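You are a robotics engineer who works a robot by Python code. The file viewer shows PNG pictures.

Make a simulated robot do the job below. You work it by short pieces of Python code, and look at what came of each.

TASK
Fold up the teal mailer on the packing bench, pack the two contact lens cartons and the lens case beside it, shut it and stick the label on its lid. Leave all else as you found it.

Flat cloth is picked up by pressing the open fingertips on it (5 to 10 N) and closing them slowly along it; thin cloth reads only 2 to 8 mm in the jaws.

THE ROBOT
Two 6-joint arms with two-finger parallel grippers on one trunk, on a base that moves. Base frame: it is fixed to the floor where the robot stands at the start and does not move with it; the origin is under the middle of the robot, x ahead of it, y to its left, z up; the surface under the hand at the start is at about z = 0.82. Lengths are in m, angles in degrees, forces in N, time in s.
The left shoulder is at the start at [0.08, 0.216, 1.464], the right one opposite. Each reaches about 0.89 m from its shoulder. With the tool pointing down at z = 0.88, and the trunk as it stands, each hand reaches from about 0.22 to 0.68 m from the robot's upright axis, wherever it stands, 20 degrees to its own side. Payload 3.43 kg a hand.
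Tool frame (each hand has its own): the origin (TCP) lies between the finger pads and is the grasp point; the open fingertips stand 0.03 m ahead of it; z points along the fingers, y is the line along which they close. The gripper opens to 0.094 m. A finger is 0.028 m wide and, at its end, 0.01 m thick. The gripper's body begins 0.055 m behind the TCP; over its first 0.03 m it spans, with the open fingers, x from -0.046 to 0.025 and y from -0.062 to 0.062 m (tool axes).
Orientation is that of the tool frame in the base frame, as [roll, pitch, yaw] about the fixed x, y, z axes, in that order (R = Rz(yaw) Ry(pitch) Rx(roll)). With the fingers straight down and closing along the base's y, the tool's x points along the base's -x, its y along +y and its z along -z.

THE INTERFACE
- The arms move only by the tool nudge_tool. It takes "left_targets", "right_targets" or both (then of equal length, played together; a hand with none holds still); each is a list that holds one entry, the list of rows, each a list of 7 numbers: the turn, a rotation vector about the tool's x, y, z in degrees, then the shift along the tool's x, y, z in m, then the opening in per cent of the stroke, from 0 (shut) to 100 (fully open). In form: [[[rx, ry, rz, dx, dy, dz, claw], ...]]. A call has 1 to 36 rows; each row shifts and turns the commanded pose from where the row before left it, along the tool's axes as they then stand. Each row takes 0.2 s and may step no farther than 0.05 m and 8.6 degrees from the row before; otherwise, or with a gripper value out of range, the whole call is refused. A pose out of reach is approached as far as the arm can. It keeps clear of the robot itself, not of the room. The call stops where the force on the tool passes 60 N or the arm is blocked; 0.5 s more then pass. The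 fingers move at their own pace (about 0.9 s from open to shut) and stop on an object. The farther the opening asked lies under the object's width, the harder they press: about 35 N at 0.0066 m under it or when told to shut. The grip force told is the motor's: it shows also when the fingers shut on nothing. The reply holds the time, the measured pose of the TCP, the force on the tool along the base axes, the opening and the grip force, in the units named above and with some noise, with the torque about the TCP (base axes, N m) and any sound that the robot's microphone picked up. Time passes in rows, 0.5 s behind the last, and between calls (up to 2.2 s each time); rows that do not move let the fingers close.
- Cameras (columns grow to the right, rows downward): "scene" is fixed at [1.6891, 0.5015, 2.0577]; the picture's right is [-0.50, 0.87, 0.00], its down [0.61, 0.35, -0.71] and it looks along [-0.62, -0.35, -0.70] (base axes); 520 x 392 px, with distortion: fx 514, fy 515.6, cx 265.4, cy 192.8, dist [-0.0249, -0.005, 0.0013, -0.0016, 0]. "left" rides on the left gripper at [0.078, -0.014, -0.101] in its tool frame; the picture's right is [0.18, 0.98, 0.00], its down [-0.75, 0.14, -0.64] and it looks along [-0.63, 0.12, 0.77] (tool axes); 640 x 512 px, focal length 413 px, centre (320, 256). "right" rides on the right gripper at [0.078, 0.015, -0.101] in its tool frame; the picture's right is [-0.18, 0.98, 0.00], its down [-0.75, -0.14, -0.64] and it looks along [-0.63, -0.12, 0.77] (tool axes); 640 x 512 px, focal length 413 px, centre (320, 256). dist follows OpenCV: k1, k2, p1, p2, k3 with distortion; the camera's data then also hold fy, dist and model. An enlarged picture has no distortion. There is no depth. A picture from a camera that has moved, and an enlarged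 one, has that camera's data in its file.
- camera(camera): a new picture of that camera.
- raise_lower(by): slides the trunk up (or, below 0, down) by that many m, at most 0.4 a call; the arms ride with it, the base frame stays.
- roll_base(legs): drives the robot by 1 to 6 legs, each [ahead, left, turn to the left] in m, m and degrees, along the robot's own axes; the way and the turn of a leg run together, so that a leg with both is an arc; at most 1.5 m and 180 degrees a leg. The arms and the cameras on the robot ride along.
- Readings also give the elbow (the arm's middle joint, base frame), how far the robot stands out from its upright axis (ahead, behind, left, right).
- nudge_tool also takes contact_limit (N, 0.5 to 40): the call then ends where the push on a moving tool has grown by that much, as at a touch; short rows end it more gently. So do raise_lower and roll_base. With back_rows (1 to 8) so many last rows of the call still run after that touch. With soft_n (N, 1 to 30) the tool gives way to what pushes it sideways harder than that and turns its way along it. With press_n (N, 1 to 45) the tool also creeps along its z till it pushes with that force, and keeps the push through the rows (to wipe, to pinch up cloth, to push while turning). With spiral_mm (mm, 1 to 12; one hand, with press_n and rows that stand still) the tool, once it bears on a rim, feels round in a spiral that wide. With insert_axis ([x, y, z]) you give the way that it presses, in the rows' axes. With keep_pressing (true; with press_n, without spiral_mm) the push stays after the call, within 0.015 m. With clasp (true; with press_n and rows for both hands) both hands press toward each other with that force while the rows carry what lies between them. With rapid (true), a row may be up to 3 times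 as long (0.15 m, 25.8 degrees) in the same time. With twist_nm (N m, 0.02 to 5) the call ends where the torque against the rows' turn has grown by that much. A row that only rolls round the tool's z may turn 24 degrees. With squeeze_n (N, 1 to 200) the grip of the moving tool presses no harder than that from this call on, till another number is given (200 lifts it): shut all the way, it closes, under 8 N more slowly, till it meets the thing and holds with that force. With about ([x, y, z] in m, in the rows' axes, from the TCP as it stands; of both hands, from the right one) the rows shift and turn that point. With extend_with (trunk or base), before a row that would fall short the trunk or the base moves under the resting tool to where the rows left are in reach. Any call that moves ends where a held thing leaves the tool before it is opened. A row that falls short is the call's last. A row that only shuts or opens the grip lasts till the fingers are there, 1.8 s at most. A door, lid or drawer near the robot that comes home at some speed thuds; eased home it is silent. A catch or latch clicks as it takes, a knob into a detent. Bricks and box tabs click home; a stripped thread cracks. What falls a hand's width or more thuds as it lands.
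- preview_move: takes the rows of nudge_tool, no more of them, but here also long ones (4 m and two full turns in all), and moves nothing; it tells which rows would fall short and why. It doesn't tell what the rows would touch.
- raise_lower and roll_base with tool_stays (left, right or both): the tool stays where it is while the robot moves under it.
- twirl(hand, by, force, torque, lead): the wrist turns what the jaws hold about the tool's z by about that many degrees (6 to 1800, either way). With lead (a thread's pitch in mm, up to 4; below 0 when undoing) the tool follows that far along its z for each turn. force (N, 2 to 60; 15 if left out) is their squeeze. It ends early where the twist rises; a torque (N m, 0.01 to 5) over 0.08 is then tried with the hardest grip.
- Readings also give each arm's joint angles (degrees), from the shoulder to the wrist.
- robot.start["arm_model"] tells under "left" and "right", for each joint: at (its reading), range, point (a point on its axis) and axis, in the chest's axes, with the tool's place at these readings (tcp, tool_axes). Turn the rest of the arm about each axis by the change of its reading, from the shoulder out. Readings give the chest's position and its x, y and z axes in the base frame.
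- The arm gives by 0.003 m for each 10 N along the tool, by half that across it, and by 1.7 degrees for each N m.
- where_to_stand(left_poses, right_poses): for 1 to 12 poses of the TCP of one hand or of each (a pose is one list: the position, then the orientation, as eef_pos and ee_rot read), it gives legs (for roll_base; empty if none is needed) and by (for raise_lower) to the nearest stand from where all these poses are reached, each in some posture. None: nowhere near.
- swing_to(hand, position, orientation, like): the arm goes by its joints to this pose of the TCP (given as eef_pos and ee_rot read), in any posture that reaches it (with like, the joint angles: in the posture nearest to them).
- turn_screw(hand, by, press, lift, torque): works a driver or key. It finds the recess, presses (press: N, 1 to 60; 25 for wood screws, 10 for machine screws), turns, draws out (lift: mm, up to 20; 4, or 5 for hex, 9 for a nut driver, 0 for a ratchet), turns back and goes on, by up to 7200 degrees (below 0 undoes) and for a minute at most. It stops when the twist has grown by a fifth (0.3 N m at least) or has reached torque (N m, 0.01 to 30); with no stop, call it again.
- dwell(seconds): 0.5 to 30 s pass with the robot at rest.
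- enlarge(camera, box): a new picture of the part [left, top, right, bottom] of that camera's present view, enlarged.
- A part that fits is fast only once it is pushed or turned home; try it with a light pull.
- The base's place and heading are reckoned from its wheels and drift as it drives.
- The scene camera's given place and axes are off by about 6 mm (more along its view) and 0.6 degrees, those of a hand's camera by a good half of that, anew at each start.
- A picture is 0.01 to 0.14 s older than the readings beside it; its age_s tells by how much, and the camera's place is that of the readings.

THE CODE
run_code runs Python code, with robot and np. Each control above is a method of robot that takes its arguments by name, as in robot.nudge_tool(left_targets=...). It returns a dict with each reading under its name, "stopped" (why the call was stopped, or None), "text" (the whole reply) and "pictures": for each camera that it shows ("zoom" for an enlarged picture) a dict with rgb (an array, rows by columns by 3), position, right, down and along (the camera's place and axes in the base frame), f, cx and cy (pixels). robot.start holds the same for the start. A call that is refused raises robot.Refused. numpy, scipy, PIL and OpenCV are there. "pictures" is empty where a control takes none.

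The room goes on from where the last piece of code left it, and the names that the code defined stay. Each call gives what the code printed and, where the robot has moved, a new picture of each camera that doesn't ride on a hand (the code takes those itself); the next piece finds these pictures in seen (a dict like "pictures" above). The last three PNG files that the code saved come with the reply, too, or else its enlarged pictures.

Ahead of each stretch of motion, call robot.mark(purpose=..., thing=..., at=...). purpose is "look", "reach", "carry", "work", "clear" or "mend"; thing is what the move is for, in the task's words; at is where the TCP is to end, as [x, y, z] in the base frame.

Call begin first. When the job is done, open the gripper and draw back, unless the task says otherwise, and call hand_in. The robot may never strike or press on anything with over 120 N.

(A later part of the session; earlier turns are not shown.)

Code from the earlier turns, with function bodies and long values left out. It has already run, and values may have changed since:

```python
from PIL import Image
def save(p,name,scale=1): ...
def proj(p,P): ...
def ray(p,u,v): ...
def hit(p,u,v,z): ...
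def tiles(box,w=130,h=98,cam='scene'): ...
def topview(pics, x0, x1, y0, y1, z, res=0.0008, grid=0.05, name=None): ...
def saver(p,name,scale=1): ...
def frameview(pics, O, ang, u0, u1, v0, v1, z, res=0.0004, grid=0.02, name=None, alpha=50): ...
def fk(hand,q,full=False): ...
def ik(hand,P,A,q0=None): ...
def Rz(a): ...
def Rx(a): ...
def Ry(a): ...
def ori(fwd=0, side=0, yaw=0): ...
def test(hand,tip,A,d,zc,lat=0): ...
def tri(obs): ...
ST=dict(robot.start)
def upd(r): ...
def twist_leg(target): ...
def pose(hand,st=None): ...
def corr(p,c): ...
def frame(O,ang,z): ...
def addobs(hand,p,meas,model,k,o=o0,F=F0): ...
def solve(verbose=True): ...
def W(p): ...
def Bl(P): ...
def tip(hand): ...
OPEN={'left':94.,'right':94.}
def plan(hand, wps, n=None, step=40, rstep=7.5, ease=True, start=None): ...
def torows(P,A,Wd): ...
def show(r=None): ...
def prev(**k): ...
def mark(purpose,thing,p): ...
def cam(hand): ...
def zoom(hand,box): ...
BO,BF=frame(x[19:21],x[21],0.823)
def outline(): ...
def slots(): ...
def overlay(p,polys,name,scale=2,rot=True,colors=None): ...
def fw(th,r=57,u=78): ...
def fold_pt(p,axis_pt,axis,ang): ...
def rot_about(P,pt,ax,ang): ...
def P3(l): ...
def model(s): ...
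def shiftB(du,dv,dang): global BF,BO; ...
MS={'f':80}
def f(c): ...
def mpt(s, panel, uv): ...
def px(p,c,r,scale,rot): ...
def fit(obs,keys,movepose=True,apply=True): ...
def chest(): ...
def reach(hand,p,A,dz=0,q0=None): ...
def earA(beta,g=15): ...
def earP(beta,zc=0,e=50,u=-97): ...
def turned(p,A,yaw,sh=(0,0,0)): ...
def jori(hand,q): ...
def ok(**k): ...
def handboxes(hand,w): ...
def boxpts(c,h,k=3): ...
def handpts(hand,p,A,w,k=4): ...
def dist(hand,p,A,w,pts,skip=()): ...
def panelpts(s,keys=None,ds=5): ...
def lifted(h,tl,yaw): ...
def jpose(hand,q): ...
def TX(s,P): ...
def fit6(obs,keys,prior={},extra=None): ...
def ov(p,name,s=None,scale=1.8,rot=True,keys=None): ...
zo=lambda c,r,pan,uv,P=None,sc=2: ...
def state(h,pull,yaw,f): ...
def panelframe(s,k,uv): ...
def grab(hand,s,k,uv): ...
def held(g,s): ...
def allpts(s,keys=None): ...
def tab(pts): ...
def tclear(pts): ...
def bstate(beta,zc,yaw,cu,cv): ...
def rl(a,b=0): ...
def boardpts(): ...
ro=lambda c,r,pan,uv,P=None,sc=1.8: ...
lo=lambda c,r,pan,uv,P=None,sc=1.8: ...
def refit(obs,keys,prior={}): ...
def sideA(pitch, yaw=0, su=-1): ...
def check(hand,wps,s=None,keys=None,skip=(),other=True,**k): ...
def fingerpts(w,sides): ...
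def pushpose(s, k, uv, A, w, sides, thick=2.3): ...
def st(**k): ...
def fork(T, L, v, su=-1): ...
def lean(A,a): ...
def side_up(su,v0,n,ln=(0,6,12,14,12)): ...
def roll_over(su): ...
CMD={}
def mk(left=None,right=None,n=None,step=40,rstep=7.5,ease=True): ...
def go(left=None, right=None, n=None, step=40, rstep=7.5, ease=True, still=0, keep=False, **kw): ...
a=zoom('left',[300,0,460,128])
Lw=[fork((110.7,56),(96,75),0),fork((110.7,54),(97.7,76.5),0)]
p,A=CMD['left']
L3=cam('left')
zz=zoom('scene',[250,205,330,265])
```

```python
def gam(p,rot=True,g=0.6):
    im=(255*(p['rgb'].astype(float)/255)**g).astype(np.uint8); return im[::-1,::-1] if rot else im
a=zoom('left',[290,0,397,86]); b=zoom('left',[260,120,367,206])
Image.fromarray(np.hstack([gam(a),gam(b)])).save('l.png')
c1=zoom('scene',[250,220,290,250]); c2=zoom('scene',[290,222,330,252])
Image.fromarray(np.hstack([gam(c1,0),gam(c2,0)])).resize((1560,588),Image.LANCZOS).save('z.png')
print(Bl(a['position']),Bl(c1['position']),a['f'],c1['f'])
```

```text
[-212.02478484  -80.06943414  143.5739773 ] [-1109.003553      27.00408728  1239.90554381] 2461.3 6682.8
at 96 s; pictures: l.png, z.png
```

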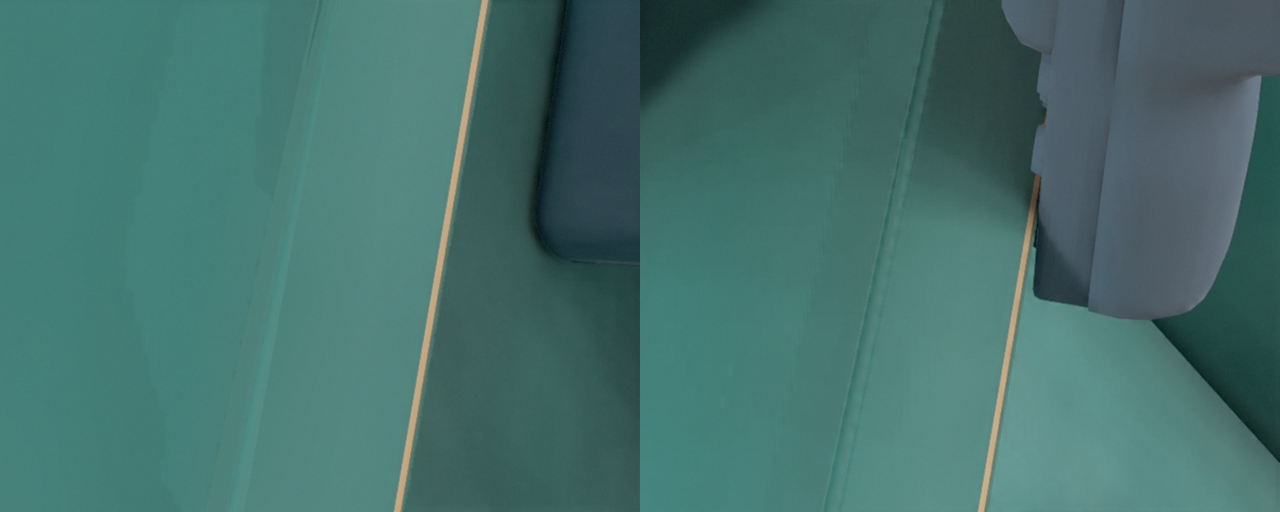

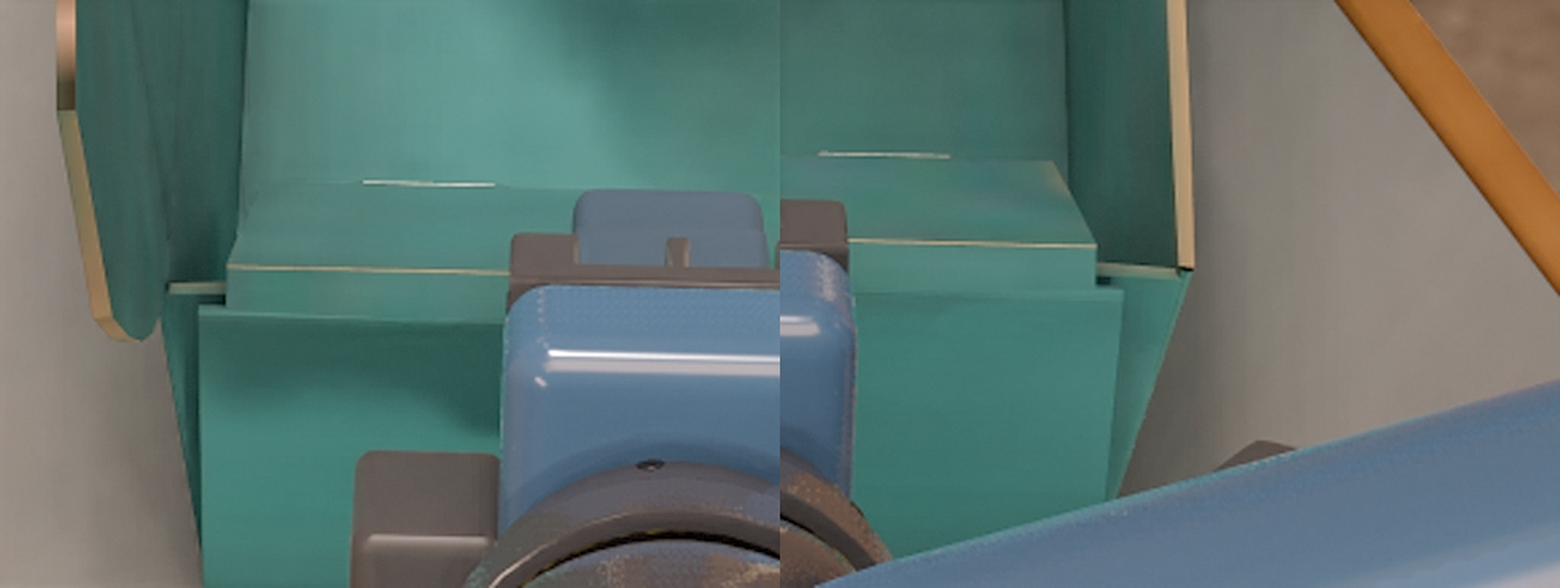

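```python
Lw=[fork((108.5,55),(95,78),0),fork((107.5,55),(84,70),0),fork((108.5,50),(80,56),0),fork((110,44),(83,44),0)]
mark('mend','teal mailer left side wall',Lw[-1][0])
go(left=Lw,step=8,rstep=6,still=2,keep=True); print(ST.get('left_mean force'))
MS.update(sl=90,tl=65,il=85)
L3=cam('left'); ov(L3,'l.png')
c1=zoom('scene',[250,220,290,250]); c2=zoom('scene',[290,222,330,252])
Image.fromarray(np.hstack([gam(c1,0),gam(c2,0)])).resize((1560,588),Image.LANCZOS).save('z.png')
a=zoom('left',[330,0,490,128]); Image.fromarray(gam(a)).resize((960,768)).save('a.png')
```

```text
time: 100.4 | left joints allow a turn about the tool's z of: [180.0, -160.0] | stopped in row 16 (left hand): the held thing left the tool; the commanded pose is now the measured one | stopped: stopped in row 16 (left hand): the held thing left the tool; the commanded pose is now the measured one
  left tip [-96.4   0.8  46.7] z [-0.009  0.005 -1.   ] y [-1.    -0.003  0.009] w 42.2 grip 0.1 F [0.3 0.1 1. ] T [ 0.02 -0.05 -0.02]
  right tip [65.1  1.7 -1.1] z [ 0.002  0.003 -1.   ] y [-1.     0.    -0.002] w 43.7 grip 0.1 F [ 1.9 -2.8 29.2] T [-0.19 -0.08 -0.06]
[3.14, 2.5, 8.57]
at 101 s; pictures: scene, l.png, z.png, a.png
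```

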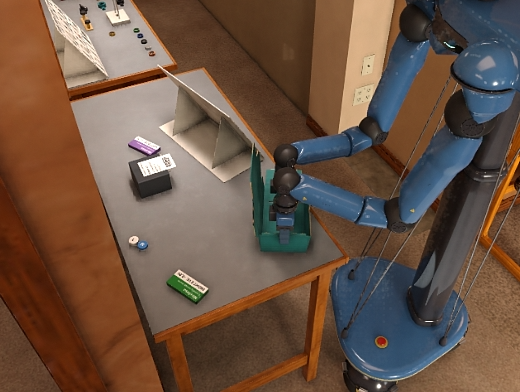

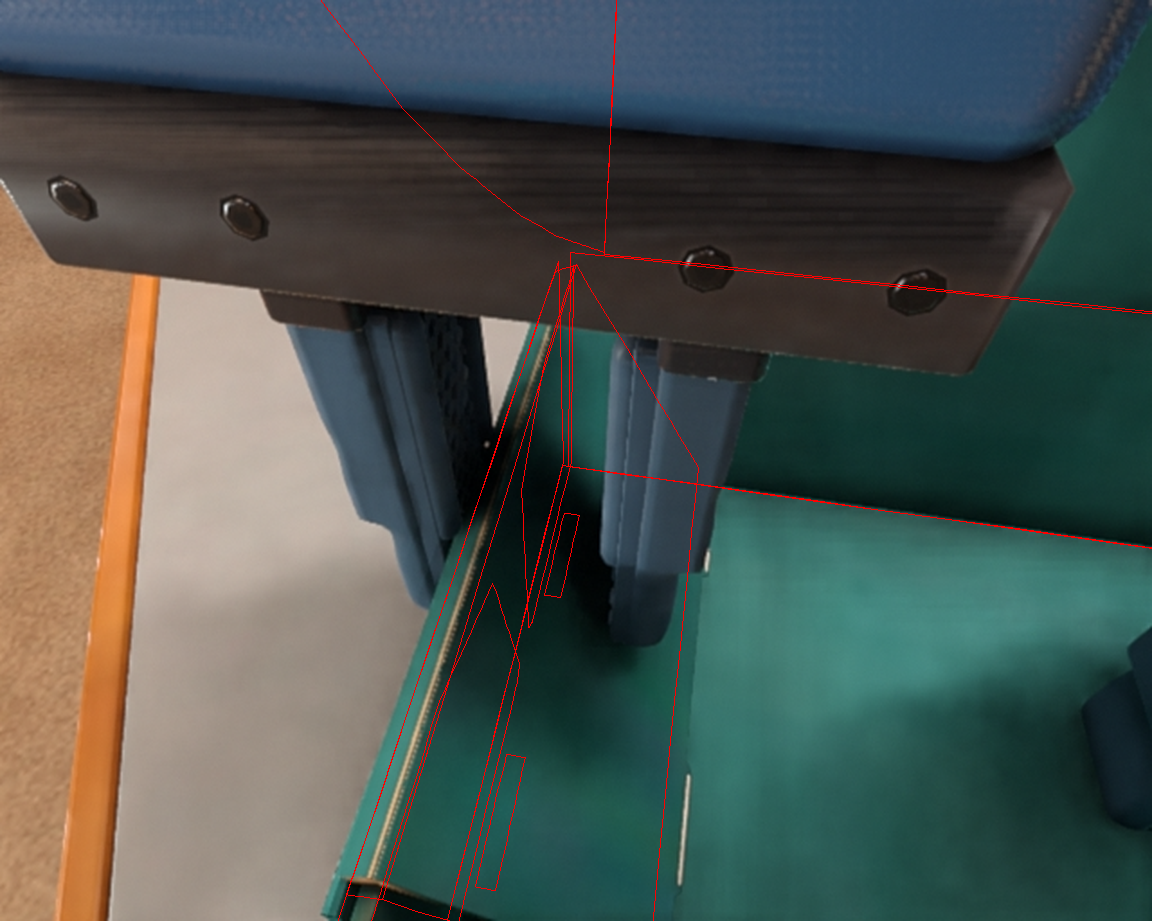

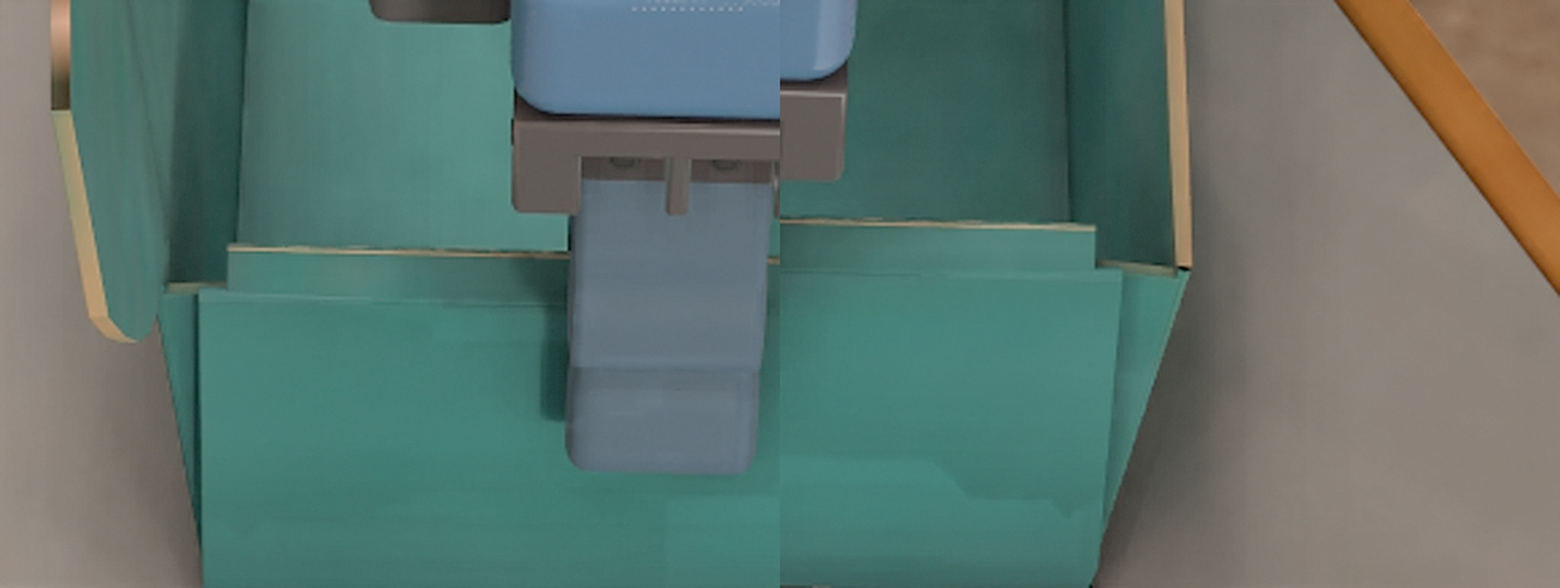

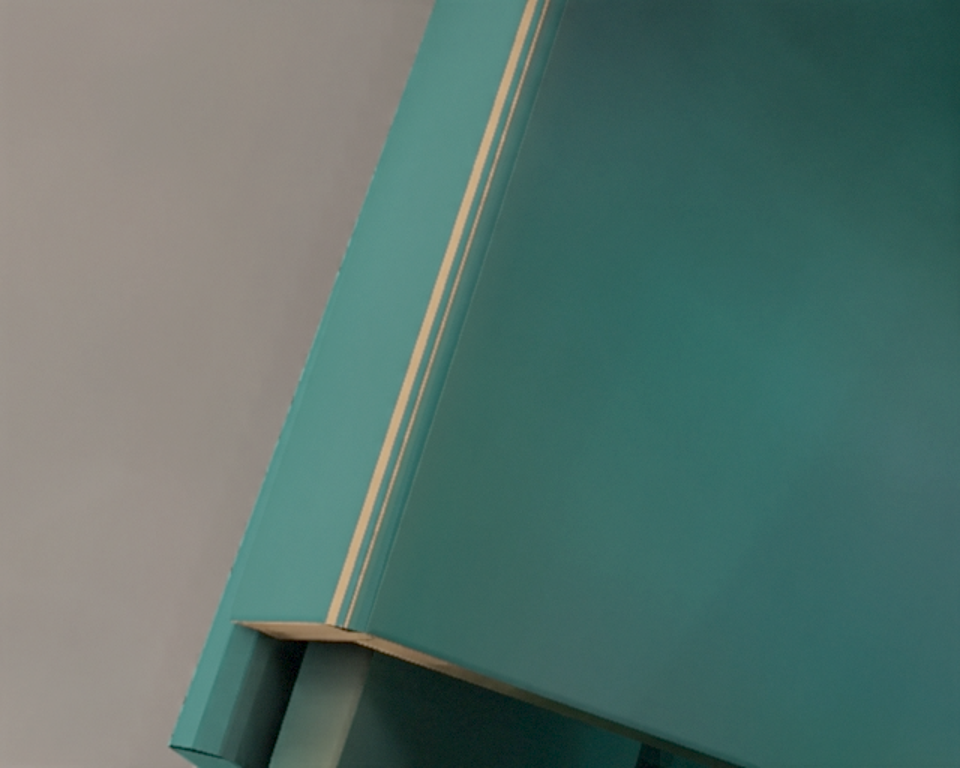

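```python
def onv(p,q,v):
    d=BF.T@ray(p,*q); o=Bl(p['position']); return o+d*(v-o[1])/d[1]
print(Bl(a['position']))
for v in(-68,-66,-64,-62):
    Q=[onv(a,px(a,c,r,1.5,1),v)[[0,2]] for c,r in[(235,622),(328,624),(275,640),(355,641),(372,634),(720,767)]]
    ab=Q[1]-Q[0]; ac=Q[2]-Q[0]
    print(v,np.round(Q,1).tolist(),'len %.1f tilt %.0f | th %.1f dir %.0f'%(np.linalg.norm(ab),np.degrees(np.arctan2(ab[1],ab[0])),np.linalg.norm(ac),np.degrees(np.arctan2(ac[1],ac[0]))))
r=upd(robot.dwell(seconds=0.6)); show(r); print(ST['left_mean force'])
b=zoom('left',[380,0,470,72]); Image.fromarray(gam(b,g=0.45)).resize((1280,1024),Image.LANCZOS).save('a.png')
```

```text
[-76.44216775 -79.16697046 182.83142428]
-68 [[-102.1, 101.0], [-98.5, 104.1], [-101.3, 99.2], [-98.1, 102.1], [-97.2, 104.0], [-88.2, 93.1]] len 4.7 tilt 41 | th 1.9 dir -65
-66 [[-106.7, 86.3], [-102.5, 90.0], [-105.7, 84.2], [-102.0, 87.7], [-101.0, 89.8], [-90.3, 77.0]] len 5.6 tilt 41 | th 2.3 dir -65
-64 [[-111.3, 71.6], [-106.4, 75.9], [-110.2, 69.3], [-105.9, 73.2], [-104.7, 75.7], [-92.4, 60.9]] len 6.4 tilt 41 | th 2.6 dir -65
-62 [[-115.9, 57.0], [-110.4, 61.8], [-114.6, 54.3], [-109.8, 58.8], [-108.4, 61.6], [-94.5, 44.8]] len 7.3 tilt 41 | th 2.9 dir -65
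time: 101.2 | stopped: None
  left tip [-98.    0.8  47. ] z [-0.007  0.002 -1.   ] y [-1.    -0.003  0.007] w 25.4 grip 2.4 F [-3.4  0.2  2.5] T [-0.02 -0.06  0.01]
  right tip [65.1  1.7 -1.1] z [ 0.002  0.002 -1.   ] y [-1.     0.    -0.002] w 43.7 grip 0.1 F [ 3.8 -4.2 27.7] T [-0.18 -0.08 -0.04]
[1.71, 0.85, 2.0]
at 101 s; pictures: scene, a.png
```

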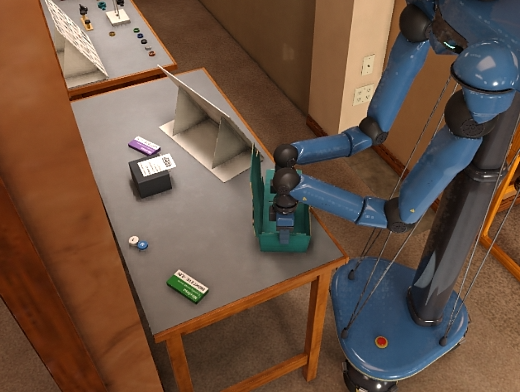

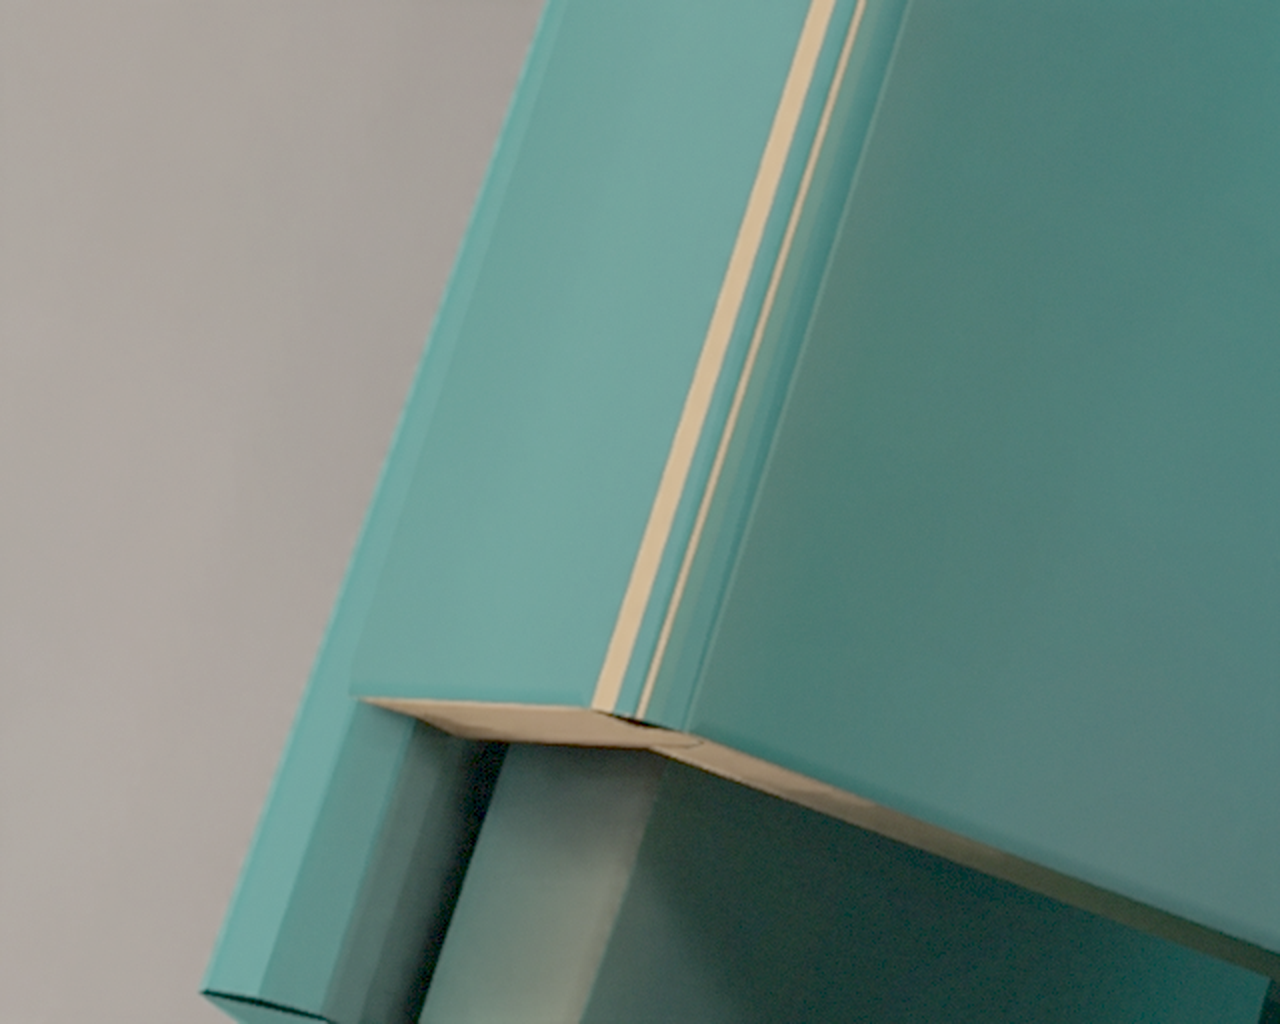

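```python
def quant(rows,w0):
    last=w0; fin=rows[-1][6]*.94
    for i,r in enumerate(rows):
        w=r[6]*.94
        if abs(w-last)>=3.3:
            rest=[q[6]*.94 for q in rows[i:]]
            last=fin if max(abs(np.array(rest)-fin))<3.3 and abs(fin-last)>=3.3 else w
        r[6]=float(np.clip(last/.94,0,100))
    return rows
def mk(left=None,right=None,n=None,step=40,rstep=7.5,ease=True):
    d={h:w for h,w in(('left',left),('right',right)) if w}
    n=max([n or 0]+[len(plan(h,w,n,step,rstep,ease,CMD.get(h))[0]) for h,w in d.items()])
    return {h+'_targets':[quant(plan(h,w,n,step,rstep,ease,CMD.get(h))[0],OPEN[h])] for h,w in d.items()}
def endface(name='a.png',hand='left',su=-1,g=0.5):
    p=cam(hand); c=proj(p,W([su*106,-65,76])); c[0]=np.clip(c[0],60,580); c[1]=np.clip(c[1],48,464)
    b=zoom(hand,[c[0]-60,c[1]-48,c[0]+60,c[1]+48]); Image.fromarray(gam(b,g=g)).resize((960,768),Image.LANCZOS).save(name); return b
OPEN['left']=27; CMD.pop('left',None)
Lw=[fork((110,58),(86,66),0),fork((109.6,68),(92,78),0),fork((109.6,71.5),(99.2,77.5),0)]
mark('mend','teal mailer left side wall',Lw[-1][0])
print([round(r[6]*.94,1) for r in mk(left=Lw,step=8,rstep=6)['left_targets'][0]])
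go(left=Lw,step=8,rstep=6,still=2,keep=True); print(ST.get('left_mean force'))
L3=cam('left'); saver(L3,'l.png',1.6); b=endface()
```

```text
[27.0, 27.0, 27.0, 27.0, 22.6, 22.6, 12.0]
time: 103.0 | left joints allow a turn about the tool's z of: [170.0, -170.0] | stopped: None
  left tip [-103.6    0.4   75.1] z [ 0.503  0.004 -0.864] y [-0.864  0.001 -0.503] w 11.3 grip 1.5 F [-3.   0.5  1.2] T [-0.02  0.08  0.01]
  right tip [65.   1.7 -1.1] z [ 0.002  0.002 -1.   ] y [-1.    -0.001 -0.002] w 43.9 grip 0.0 F [ 2.1 -4.4 29.3] T [-0.13 -0.08 -0.04]
[1.92, 1.32, 0.48]
at 103 s; pictures: scene, l.png, a.png
```

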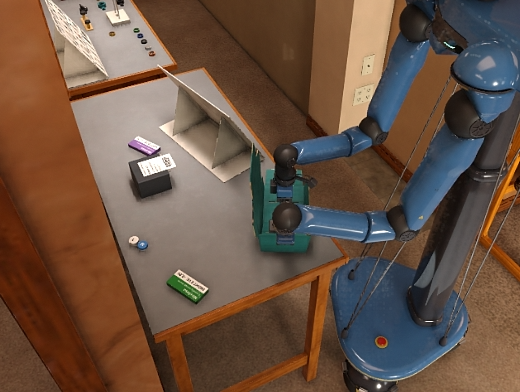

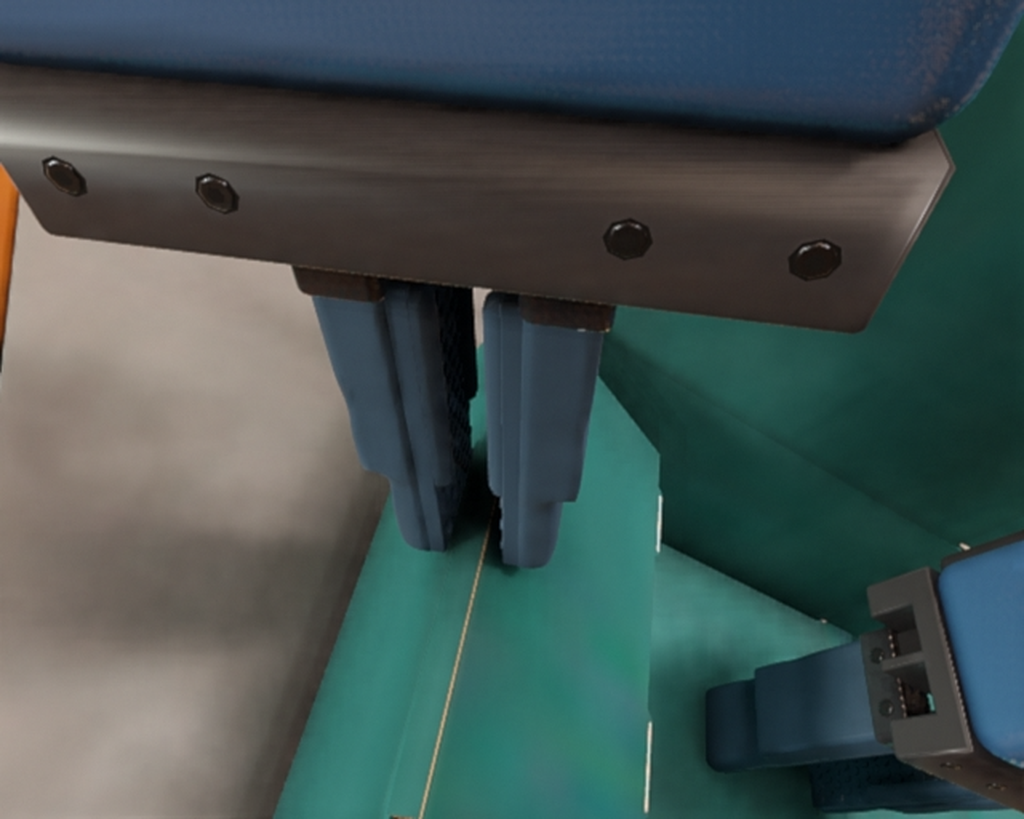

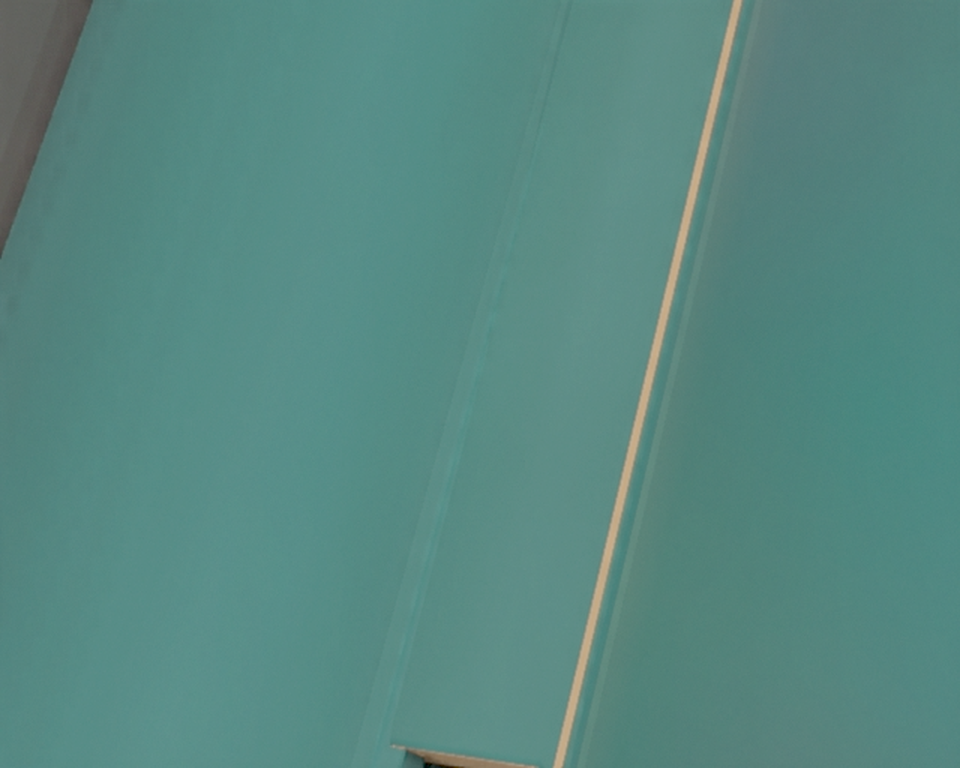

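```python
mark('work','teal mailer left side wall',(-103,0,61))
go(left=[((-103.3,0,68),ori(0,24),12),((-103,0,60),ori(0,14),12)],n=6,still=2,keep=True); print(ST.get('left_mean force'))
L3=cam('left'); saver(L3,'l.png',1.6); b=endface()
c1=zoom('scene',[250,220,290,250]); c2=zoom('scene',[290,222,330,252])
Image.fromarray(np.hstack([gam(c1,0),gam(c2,0)])).resize((1560,588),Image.LANCZOS).save('z.png')
```

```text
time: 105.4 | left joints allow a turn about the tool's z of: [170.0, -160.0] | stopped: None
  left tip [-103.1   -0.6   60.8] z [ 0.244  0.003 -0.97 ] y [-0.97   0.001 -0.244] w 14.4 grip 8.6 F [-2.   0.6  0.5] T [ 0.    0.07 -0.02]
  right tip [65.1  1.8 -1.1] z [ 0.002  0.002 -1.   ] y [-1.    -0.001 -0.002] w 43.9 grip 0.1 F [ 2.4 -4.  29.3] T [-0.21 -0.08 -0.03]
[1.12, 0.67, 5.68]
at 105 s; pictures: scene, l.png, a.png, z.png
```

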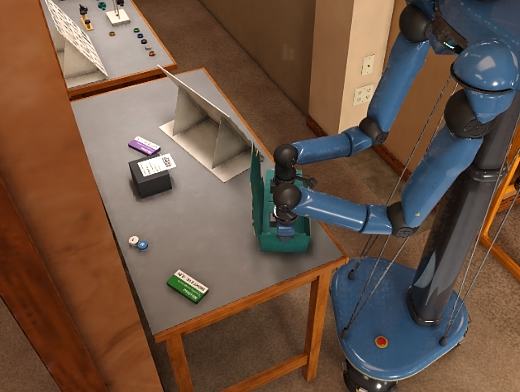

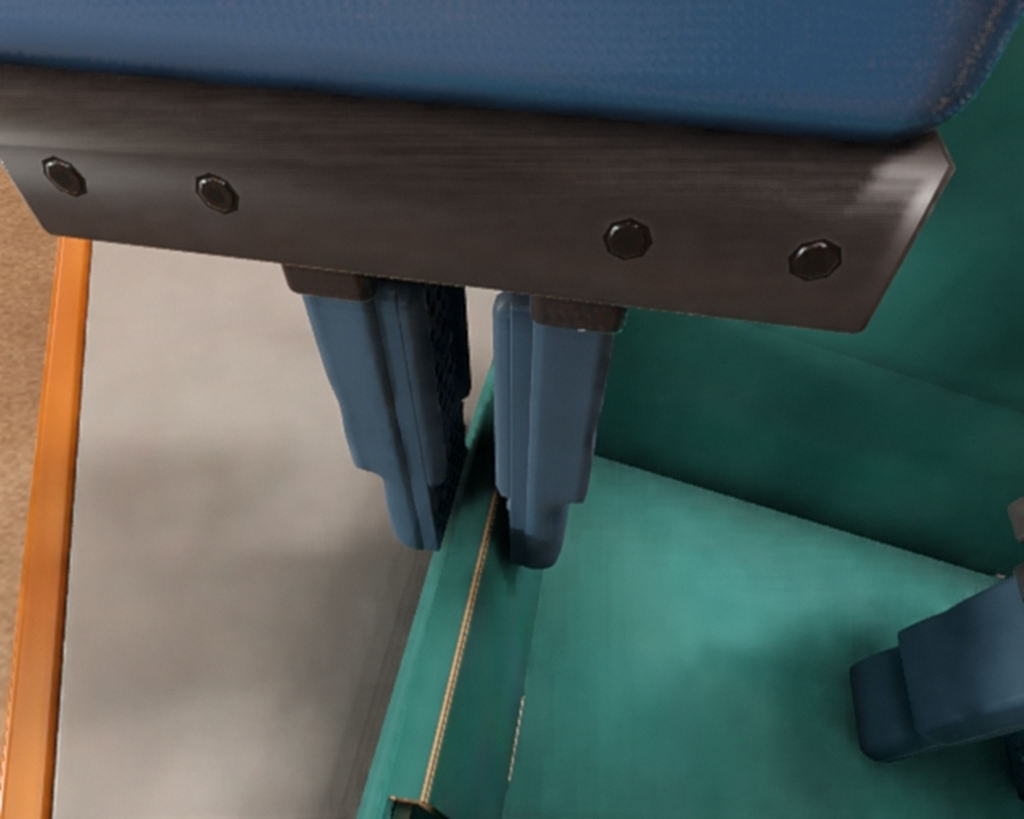

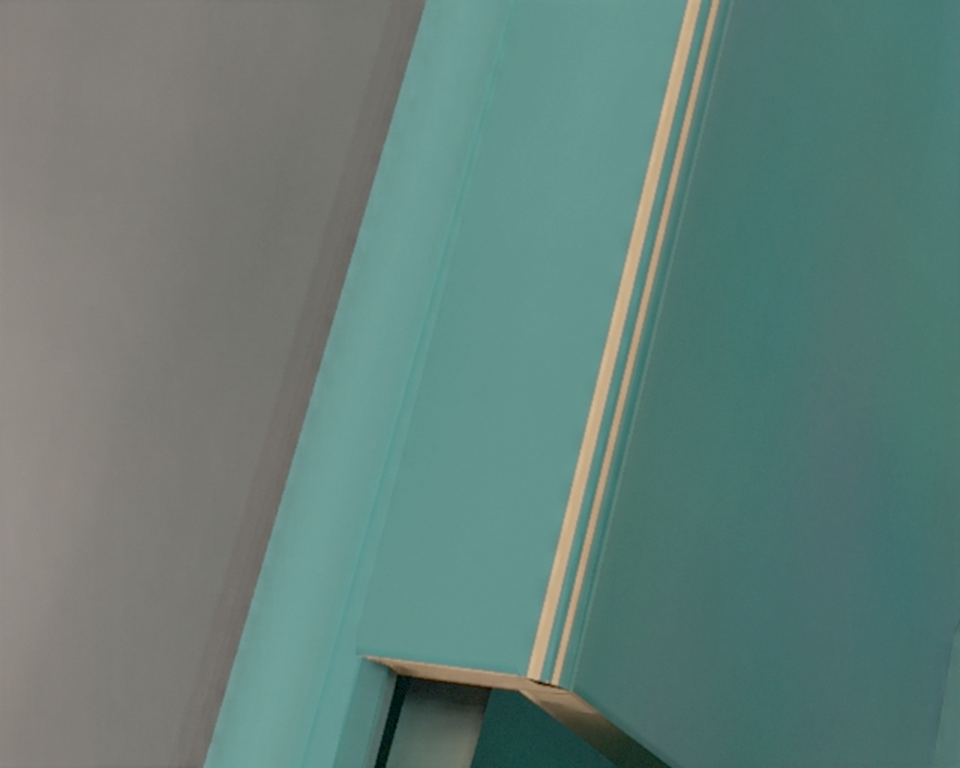

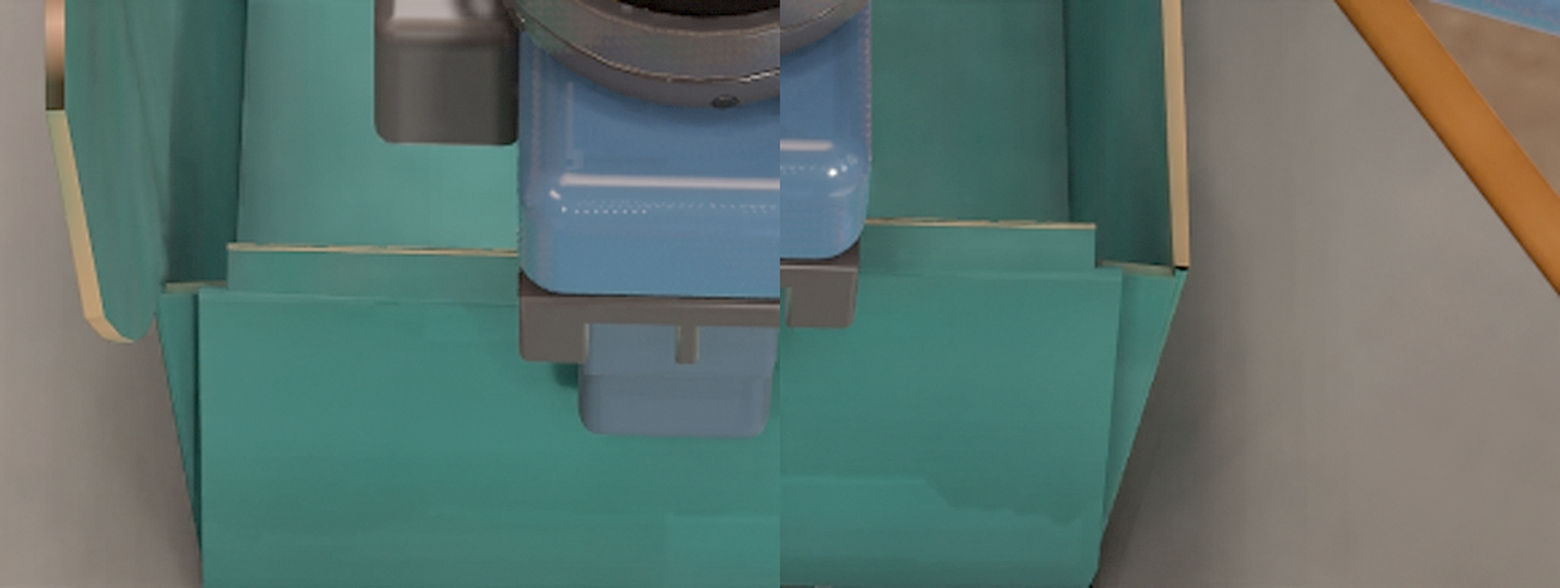

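```python
def strip(b,pts,sc):
    for v in(-66,-64.5):
        Q=[onv(b,px(b,c,r,sc,1),v)[[0,2]] for c,r in pts]; ab=Q[1]-Q[0]; cd=Q[-1]-Q[-2]
        print(v,np.round(Q,1).tolist(),'len %.1f tilt %.0f panel dir %.0f'%(np.linalg.norm(ab),np.degrees(np.arctan2(ab[1],ab[0])),np.degrees(np.arctan2(cd[1],cd[0]))))
print(Bl(b['position'])); strip(b,[(360,657),(527,677),(572,690),(668,766)],1.5)
for z in(5,10): print(Bl(hit(L3,*px(L3,517,738,1.6,1),0.823+z/1000)))
```

```text
[-116.84975072  -80.79428692  196.17968403]
-66 [[-110.4, 85.7], [-105.9, 89.5], [-104.6, 89.2], [-100.1, 79.7]] len 5.9 tilt 41 panel dir -65
-64.5 [[-109.7, 74.4], [-104.8, 78.7], [-103.4, 78.4], [-98.4, 67.9]] len 6.5 tilt 41 panel dir -65
[-75.56883256 -34.38819788   5.        ]
[-76.6484692 -35.6018752  10.       ]
at 105 s; pictures: none, as the robot has not moved
```

```python
MS.update(sl=90,tl=49,il=106,b=83.3)
AH=ori(0,0,90)
CMD['right']=(tip('right')[0]+[0,0,-10],ori())
Rw=[((62,-2,50),ori(3,0,15),50),((48,-25,92),Rx(12)@ori(0,0,60),70),((32,-47,88),Rx(7)@AH,80),((28,-48,45),AH,80),((28,-48,5),AH,80)]
check('right',Rw,step=30,start=tip('right'))
print([reach('right',w[0],w[1],q0=ST['right_joint angles']) for w in Rw])
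ok(right=Rw,step=30)
```

```text
right box [(-1, 'finger'), (14, 'finger'), (40, 'box'), (46, 'box'), (42, 'finger'), (36, 'finger'), (31, 'finger'), (24, 'finger'), (18, 'finger'), (12, 'finger'), (10, 'finger'), (11, 'finger'), (11, 'finger'), (10, 'finger'), (8, 'finger'), (7, 'finger'), (5, 'finger')]
   board 179 bench 1 other hand (46, 'box')
['[ -25    9  100   -1 -106   14] e0 elbow [ 217 -287  220] wrist [ 62 -14 285]', '[ -32    4  113   -7 -107  -26] e0 elbow [ 226 -317  214] wrist [ 48 -74 322]', '[ -34    5  111   -5 -110  -53] e0 elbow [ 219 -312  215] wrist [ 32 -76 321]', '[ -32    7  101    0 -108  -54] e0 elbow [ 214 -301  218] wrist [ 28 -48 280]', '[ -32    6   95    0 -101  -54] e0 elbow [ 217 -305  216] wrist [ 28 -48 240]']
every row is in reach
at 105 s; pictures: scene
```

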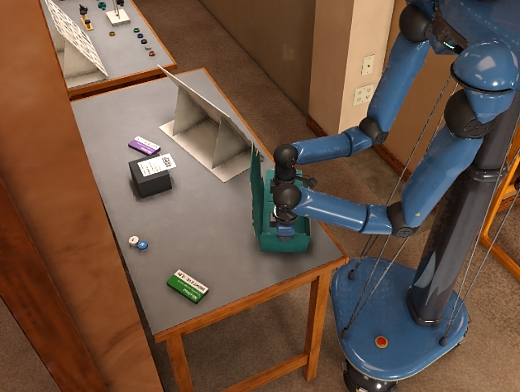

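```python
CMD['right']=(tip('right')[0]+[0,0,-12],ori()); Rw[-1]=((28,-48,8),AH,80)
mark('mend','teal mailer front wall',Rw[-1][0])
go(right=Rw,step=30)
R3=cam('right'); ov(R3,'r.png'); Z=zoom('scene',[230,170,350,300]); ov(Z,'z.png',rot=False,scale=2)
```

```text
time: 109.1 | right joints allow a turn about the tool's z of: [220.0, -110.0] | stopped: None
  left tip [-102.3    2.    58.3] z [ 0.242  0.002 -0.97 ] y [-0.97   0.001 -0.242] w 12.6 grip 6.9 F [ 0.1 -0.3  0.5] T [-0.01  0.05  0.01]
  right tip [ 28.5 -47.7   8.3] z [-0.     0.005 -1.   ] y [ 0.005 -1.    -0.005] w 79.9 grip 0.1 F [-0.1 -0.4 -0.6] T [-0.01  0.    0.  ]
at 109 s; pictures: scene, r.png, z.png
```

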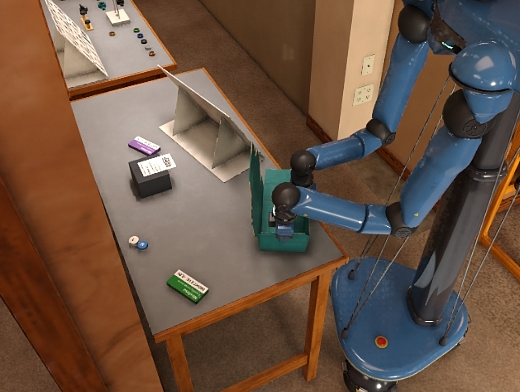

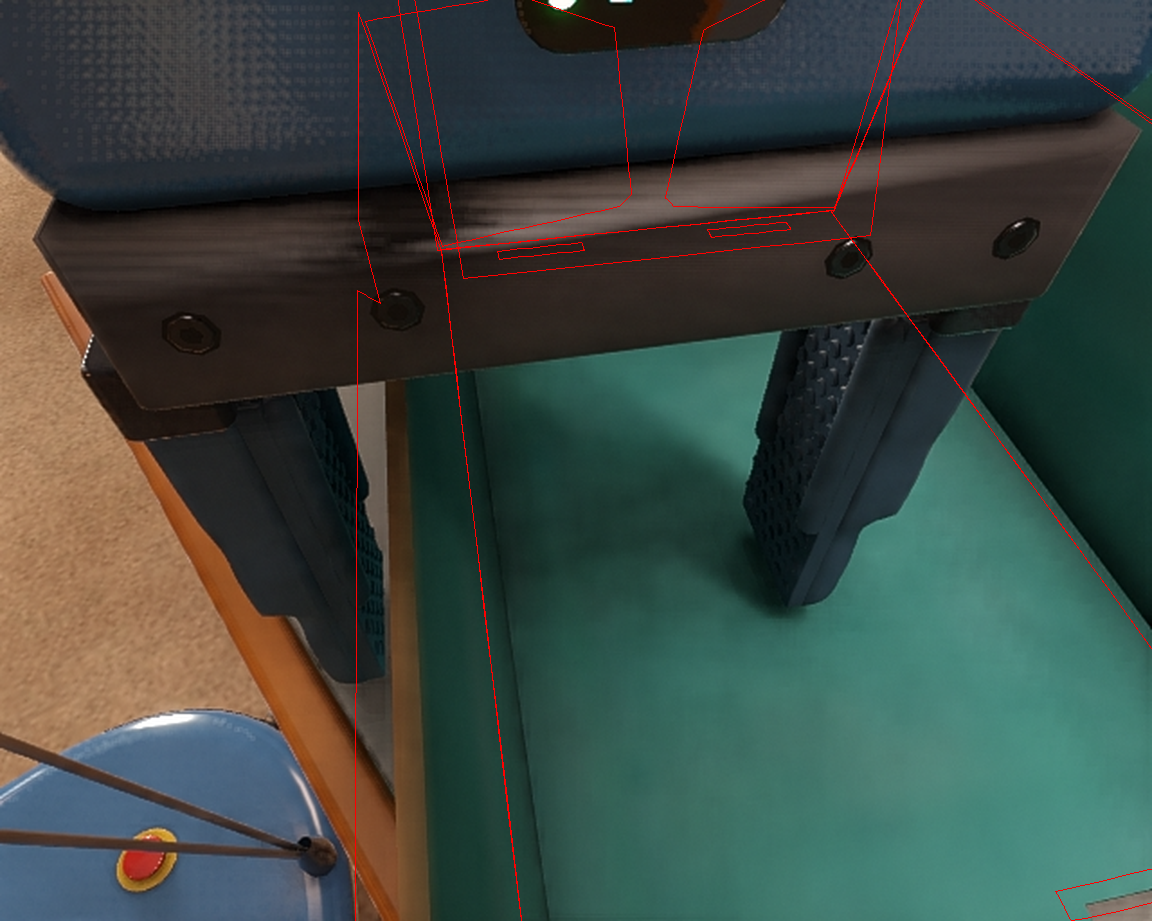

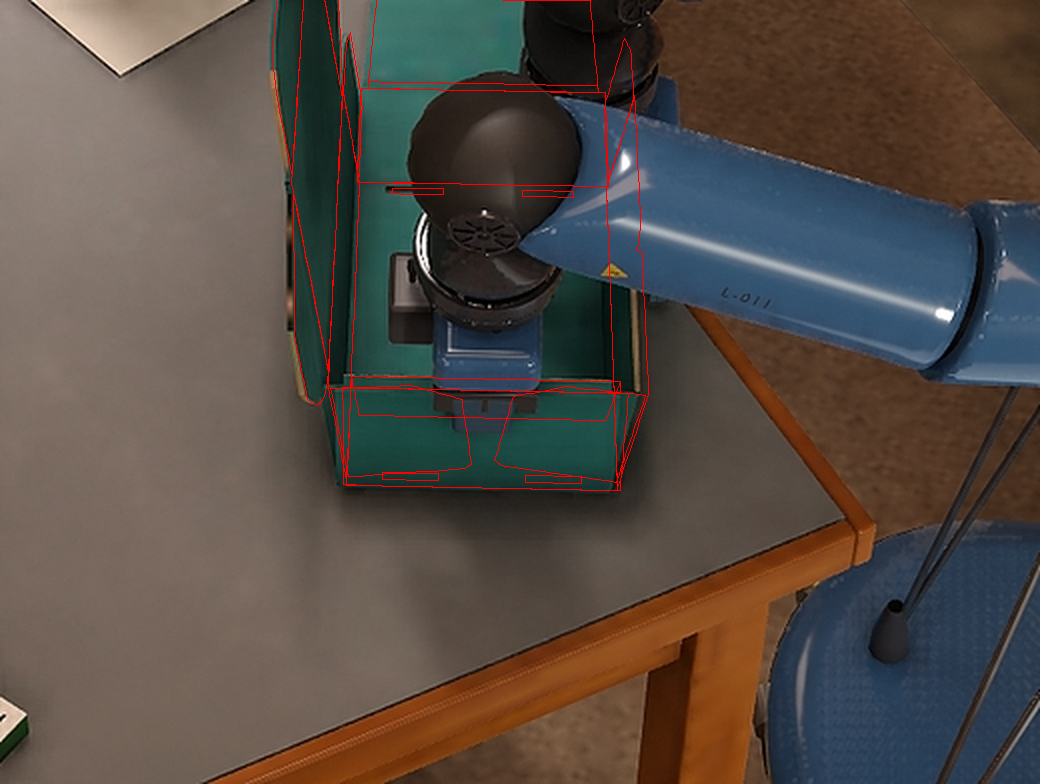

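```python
L3=cam('left'); b=endface(); ov(L3,'l.png')
c1=zoom('scene',[250,220,290,250]); c2=zoom('scene',[290,222,330,252])
Image.fromarray(np.hstack([gam(c1,0),gam(c2,0)])).resize((1560,588),Image.LANCZOS).save('z.png')
print(Bl(hit(R3,*px(R3,1086,904,1.8,1),0.823)),Bl(hit(R3,*px(R3,476,375,1.8,1),0.823)),Bl(hit(R3,*px(R3,549,915,1.8,1),0.823)),Bl(hit(R3,*px(R3,973,387,1.8,1),0.823)),Bl(hit(R3,*px(R3,1150,622,1.8,1),0.823)))
print(Bl(hit(R3,*px(R3,420,700,1.8,1),0.896)),Bl(hit(R3,*px(R3,394,700,1.8,1),0.896)))
```

```text
[102.26070274  26.1200724    0.        ] [-46.29633717 -63.57007374   0.        ] [ 87.21799576 -64.32708794   0.        ] [-17.18456604  72.67796972   0.        ] [56.65503457 72.79279507  0.        ]
[ 77.75847075 -74.33666376  73.        ] [ 77.29318129 -76.88546271  73.        ]
at 109 s; pictures: a.png, l.png, z.png
```

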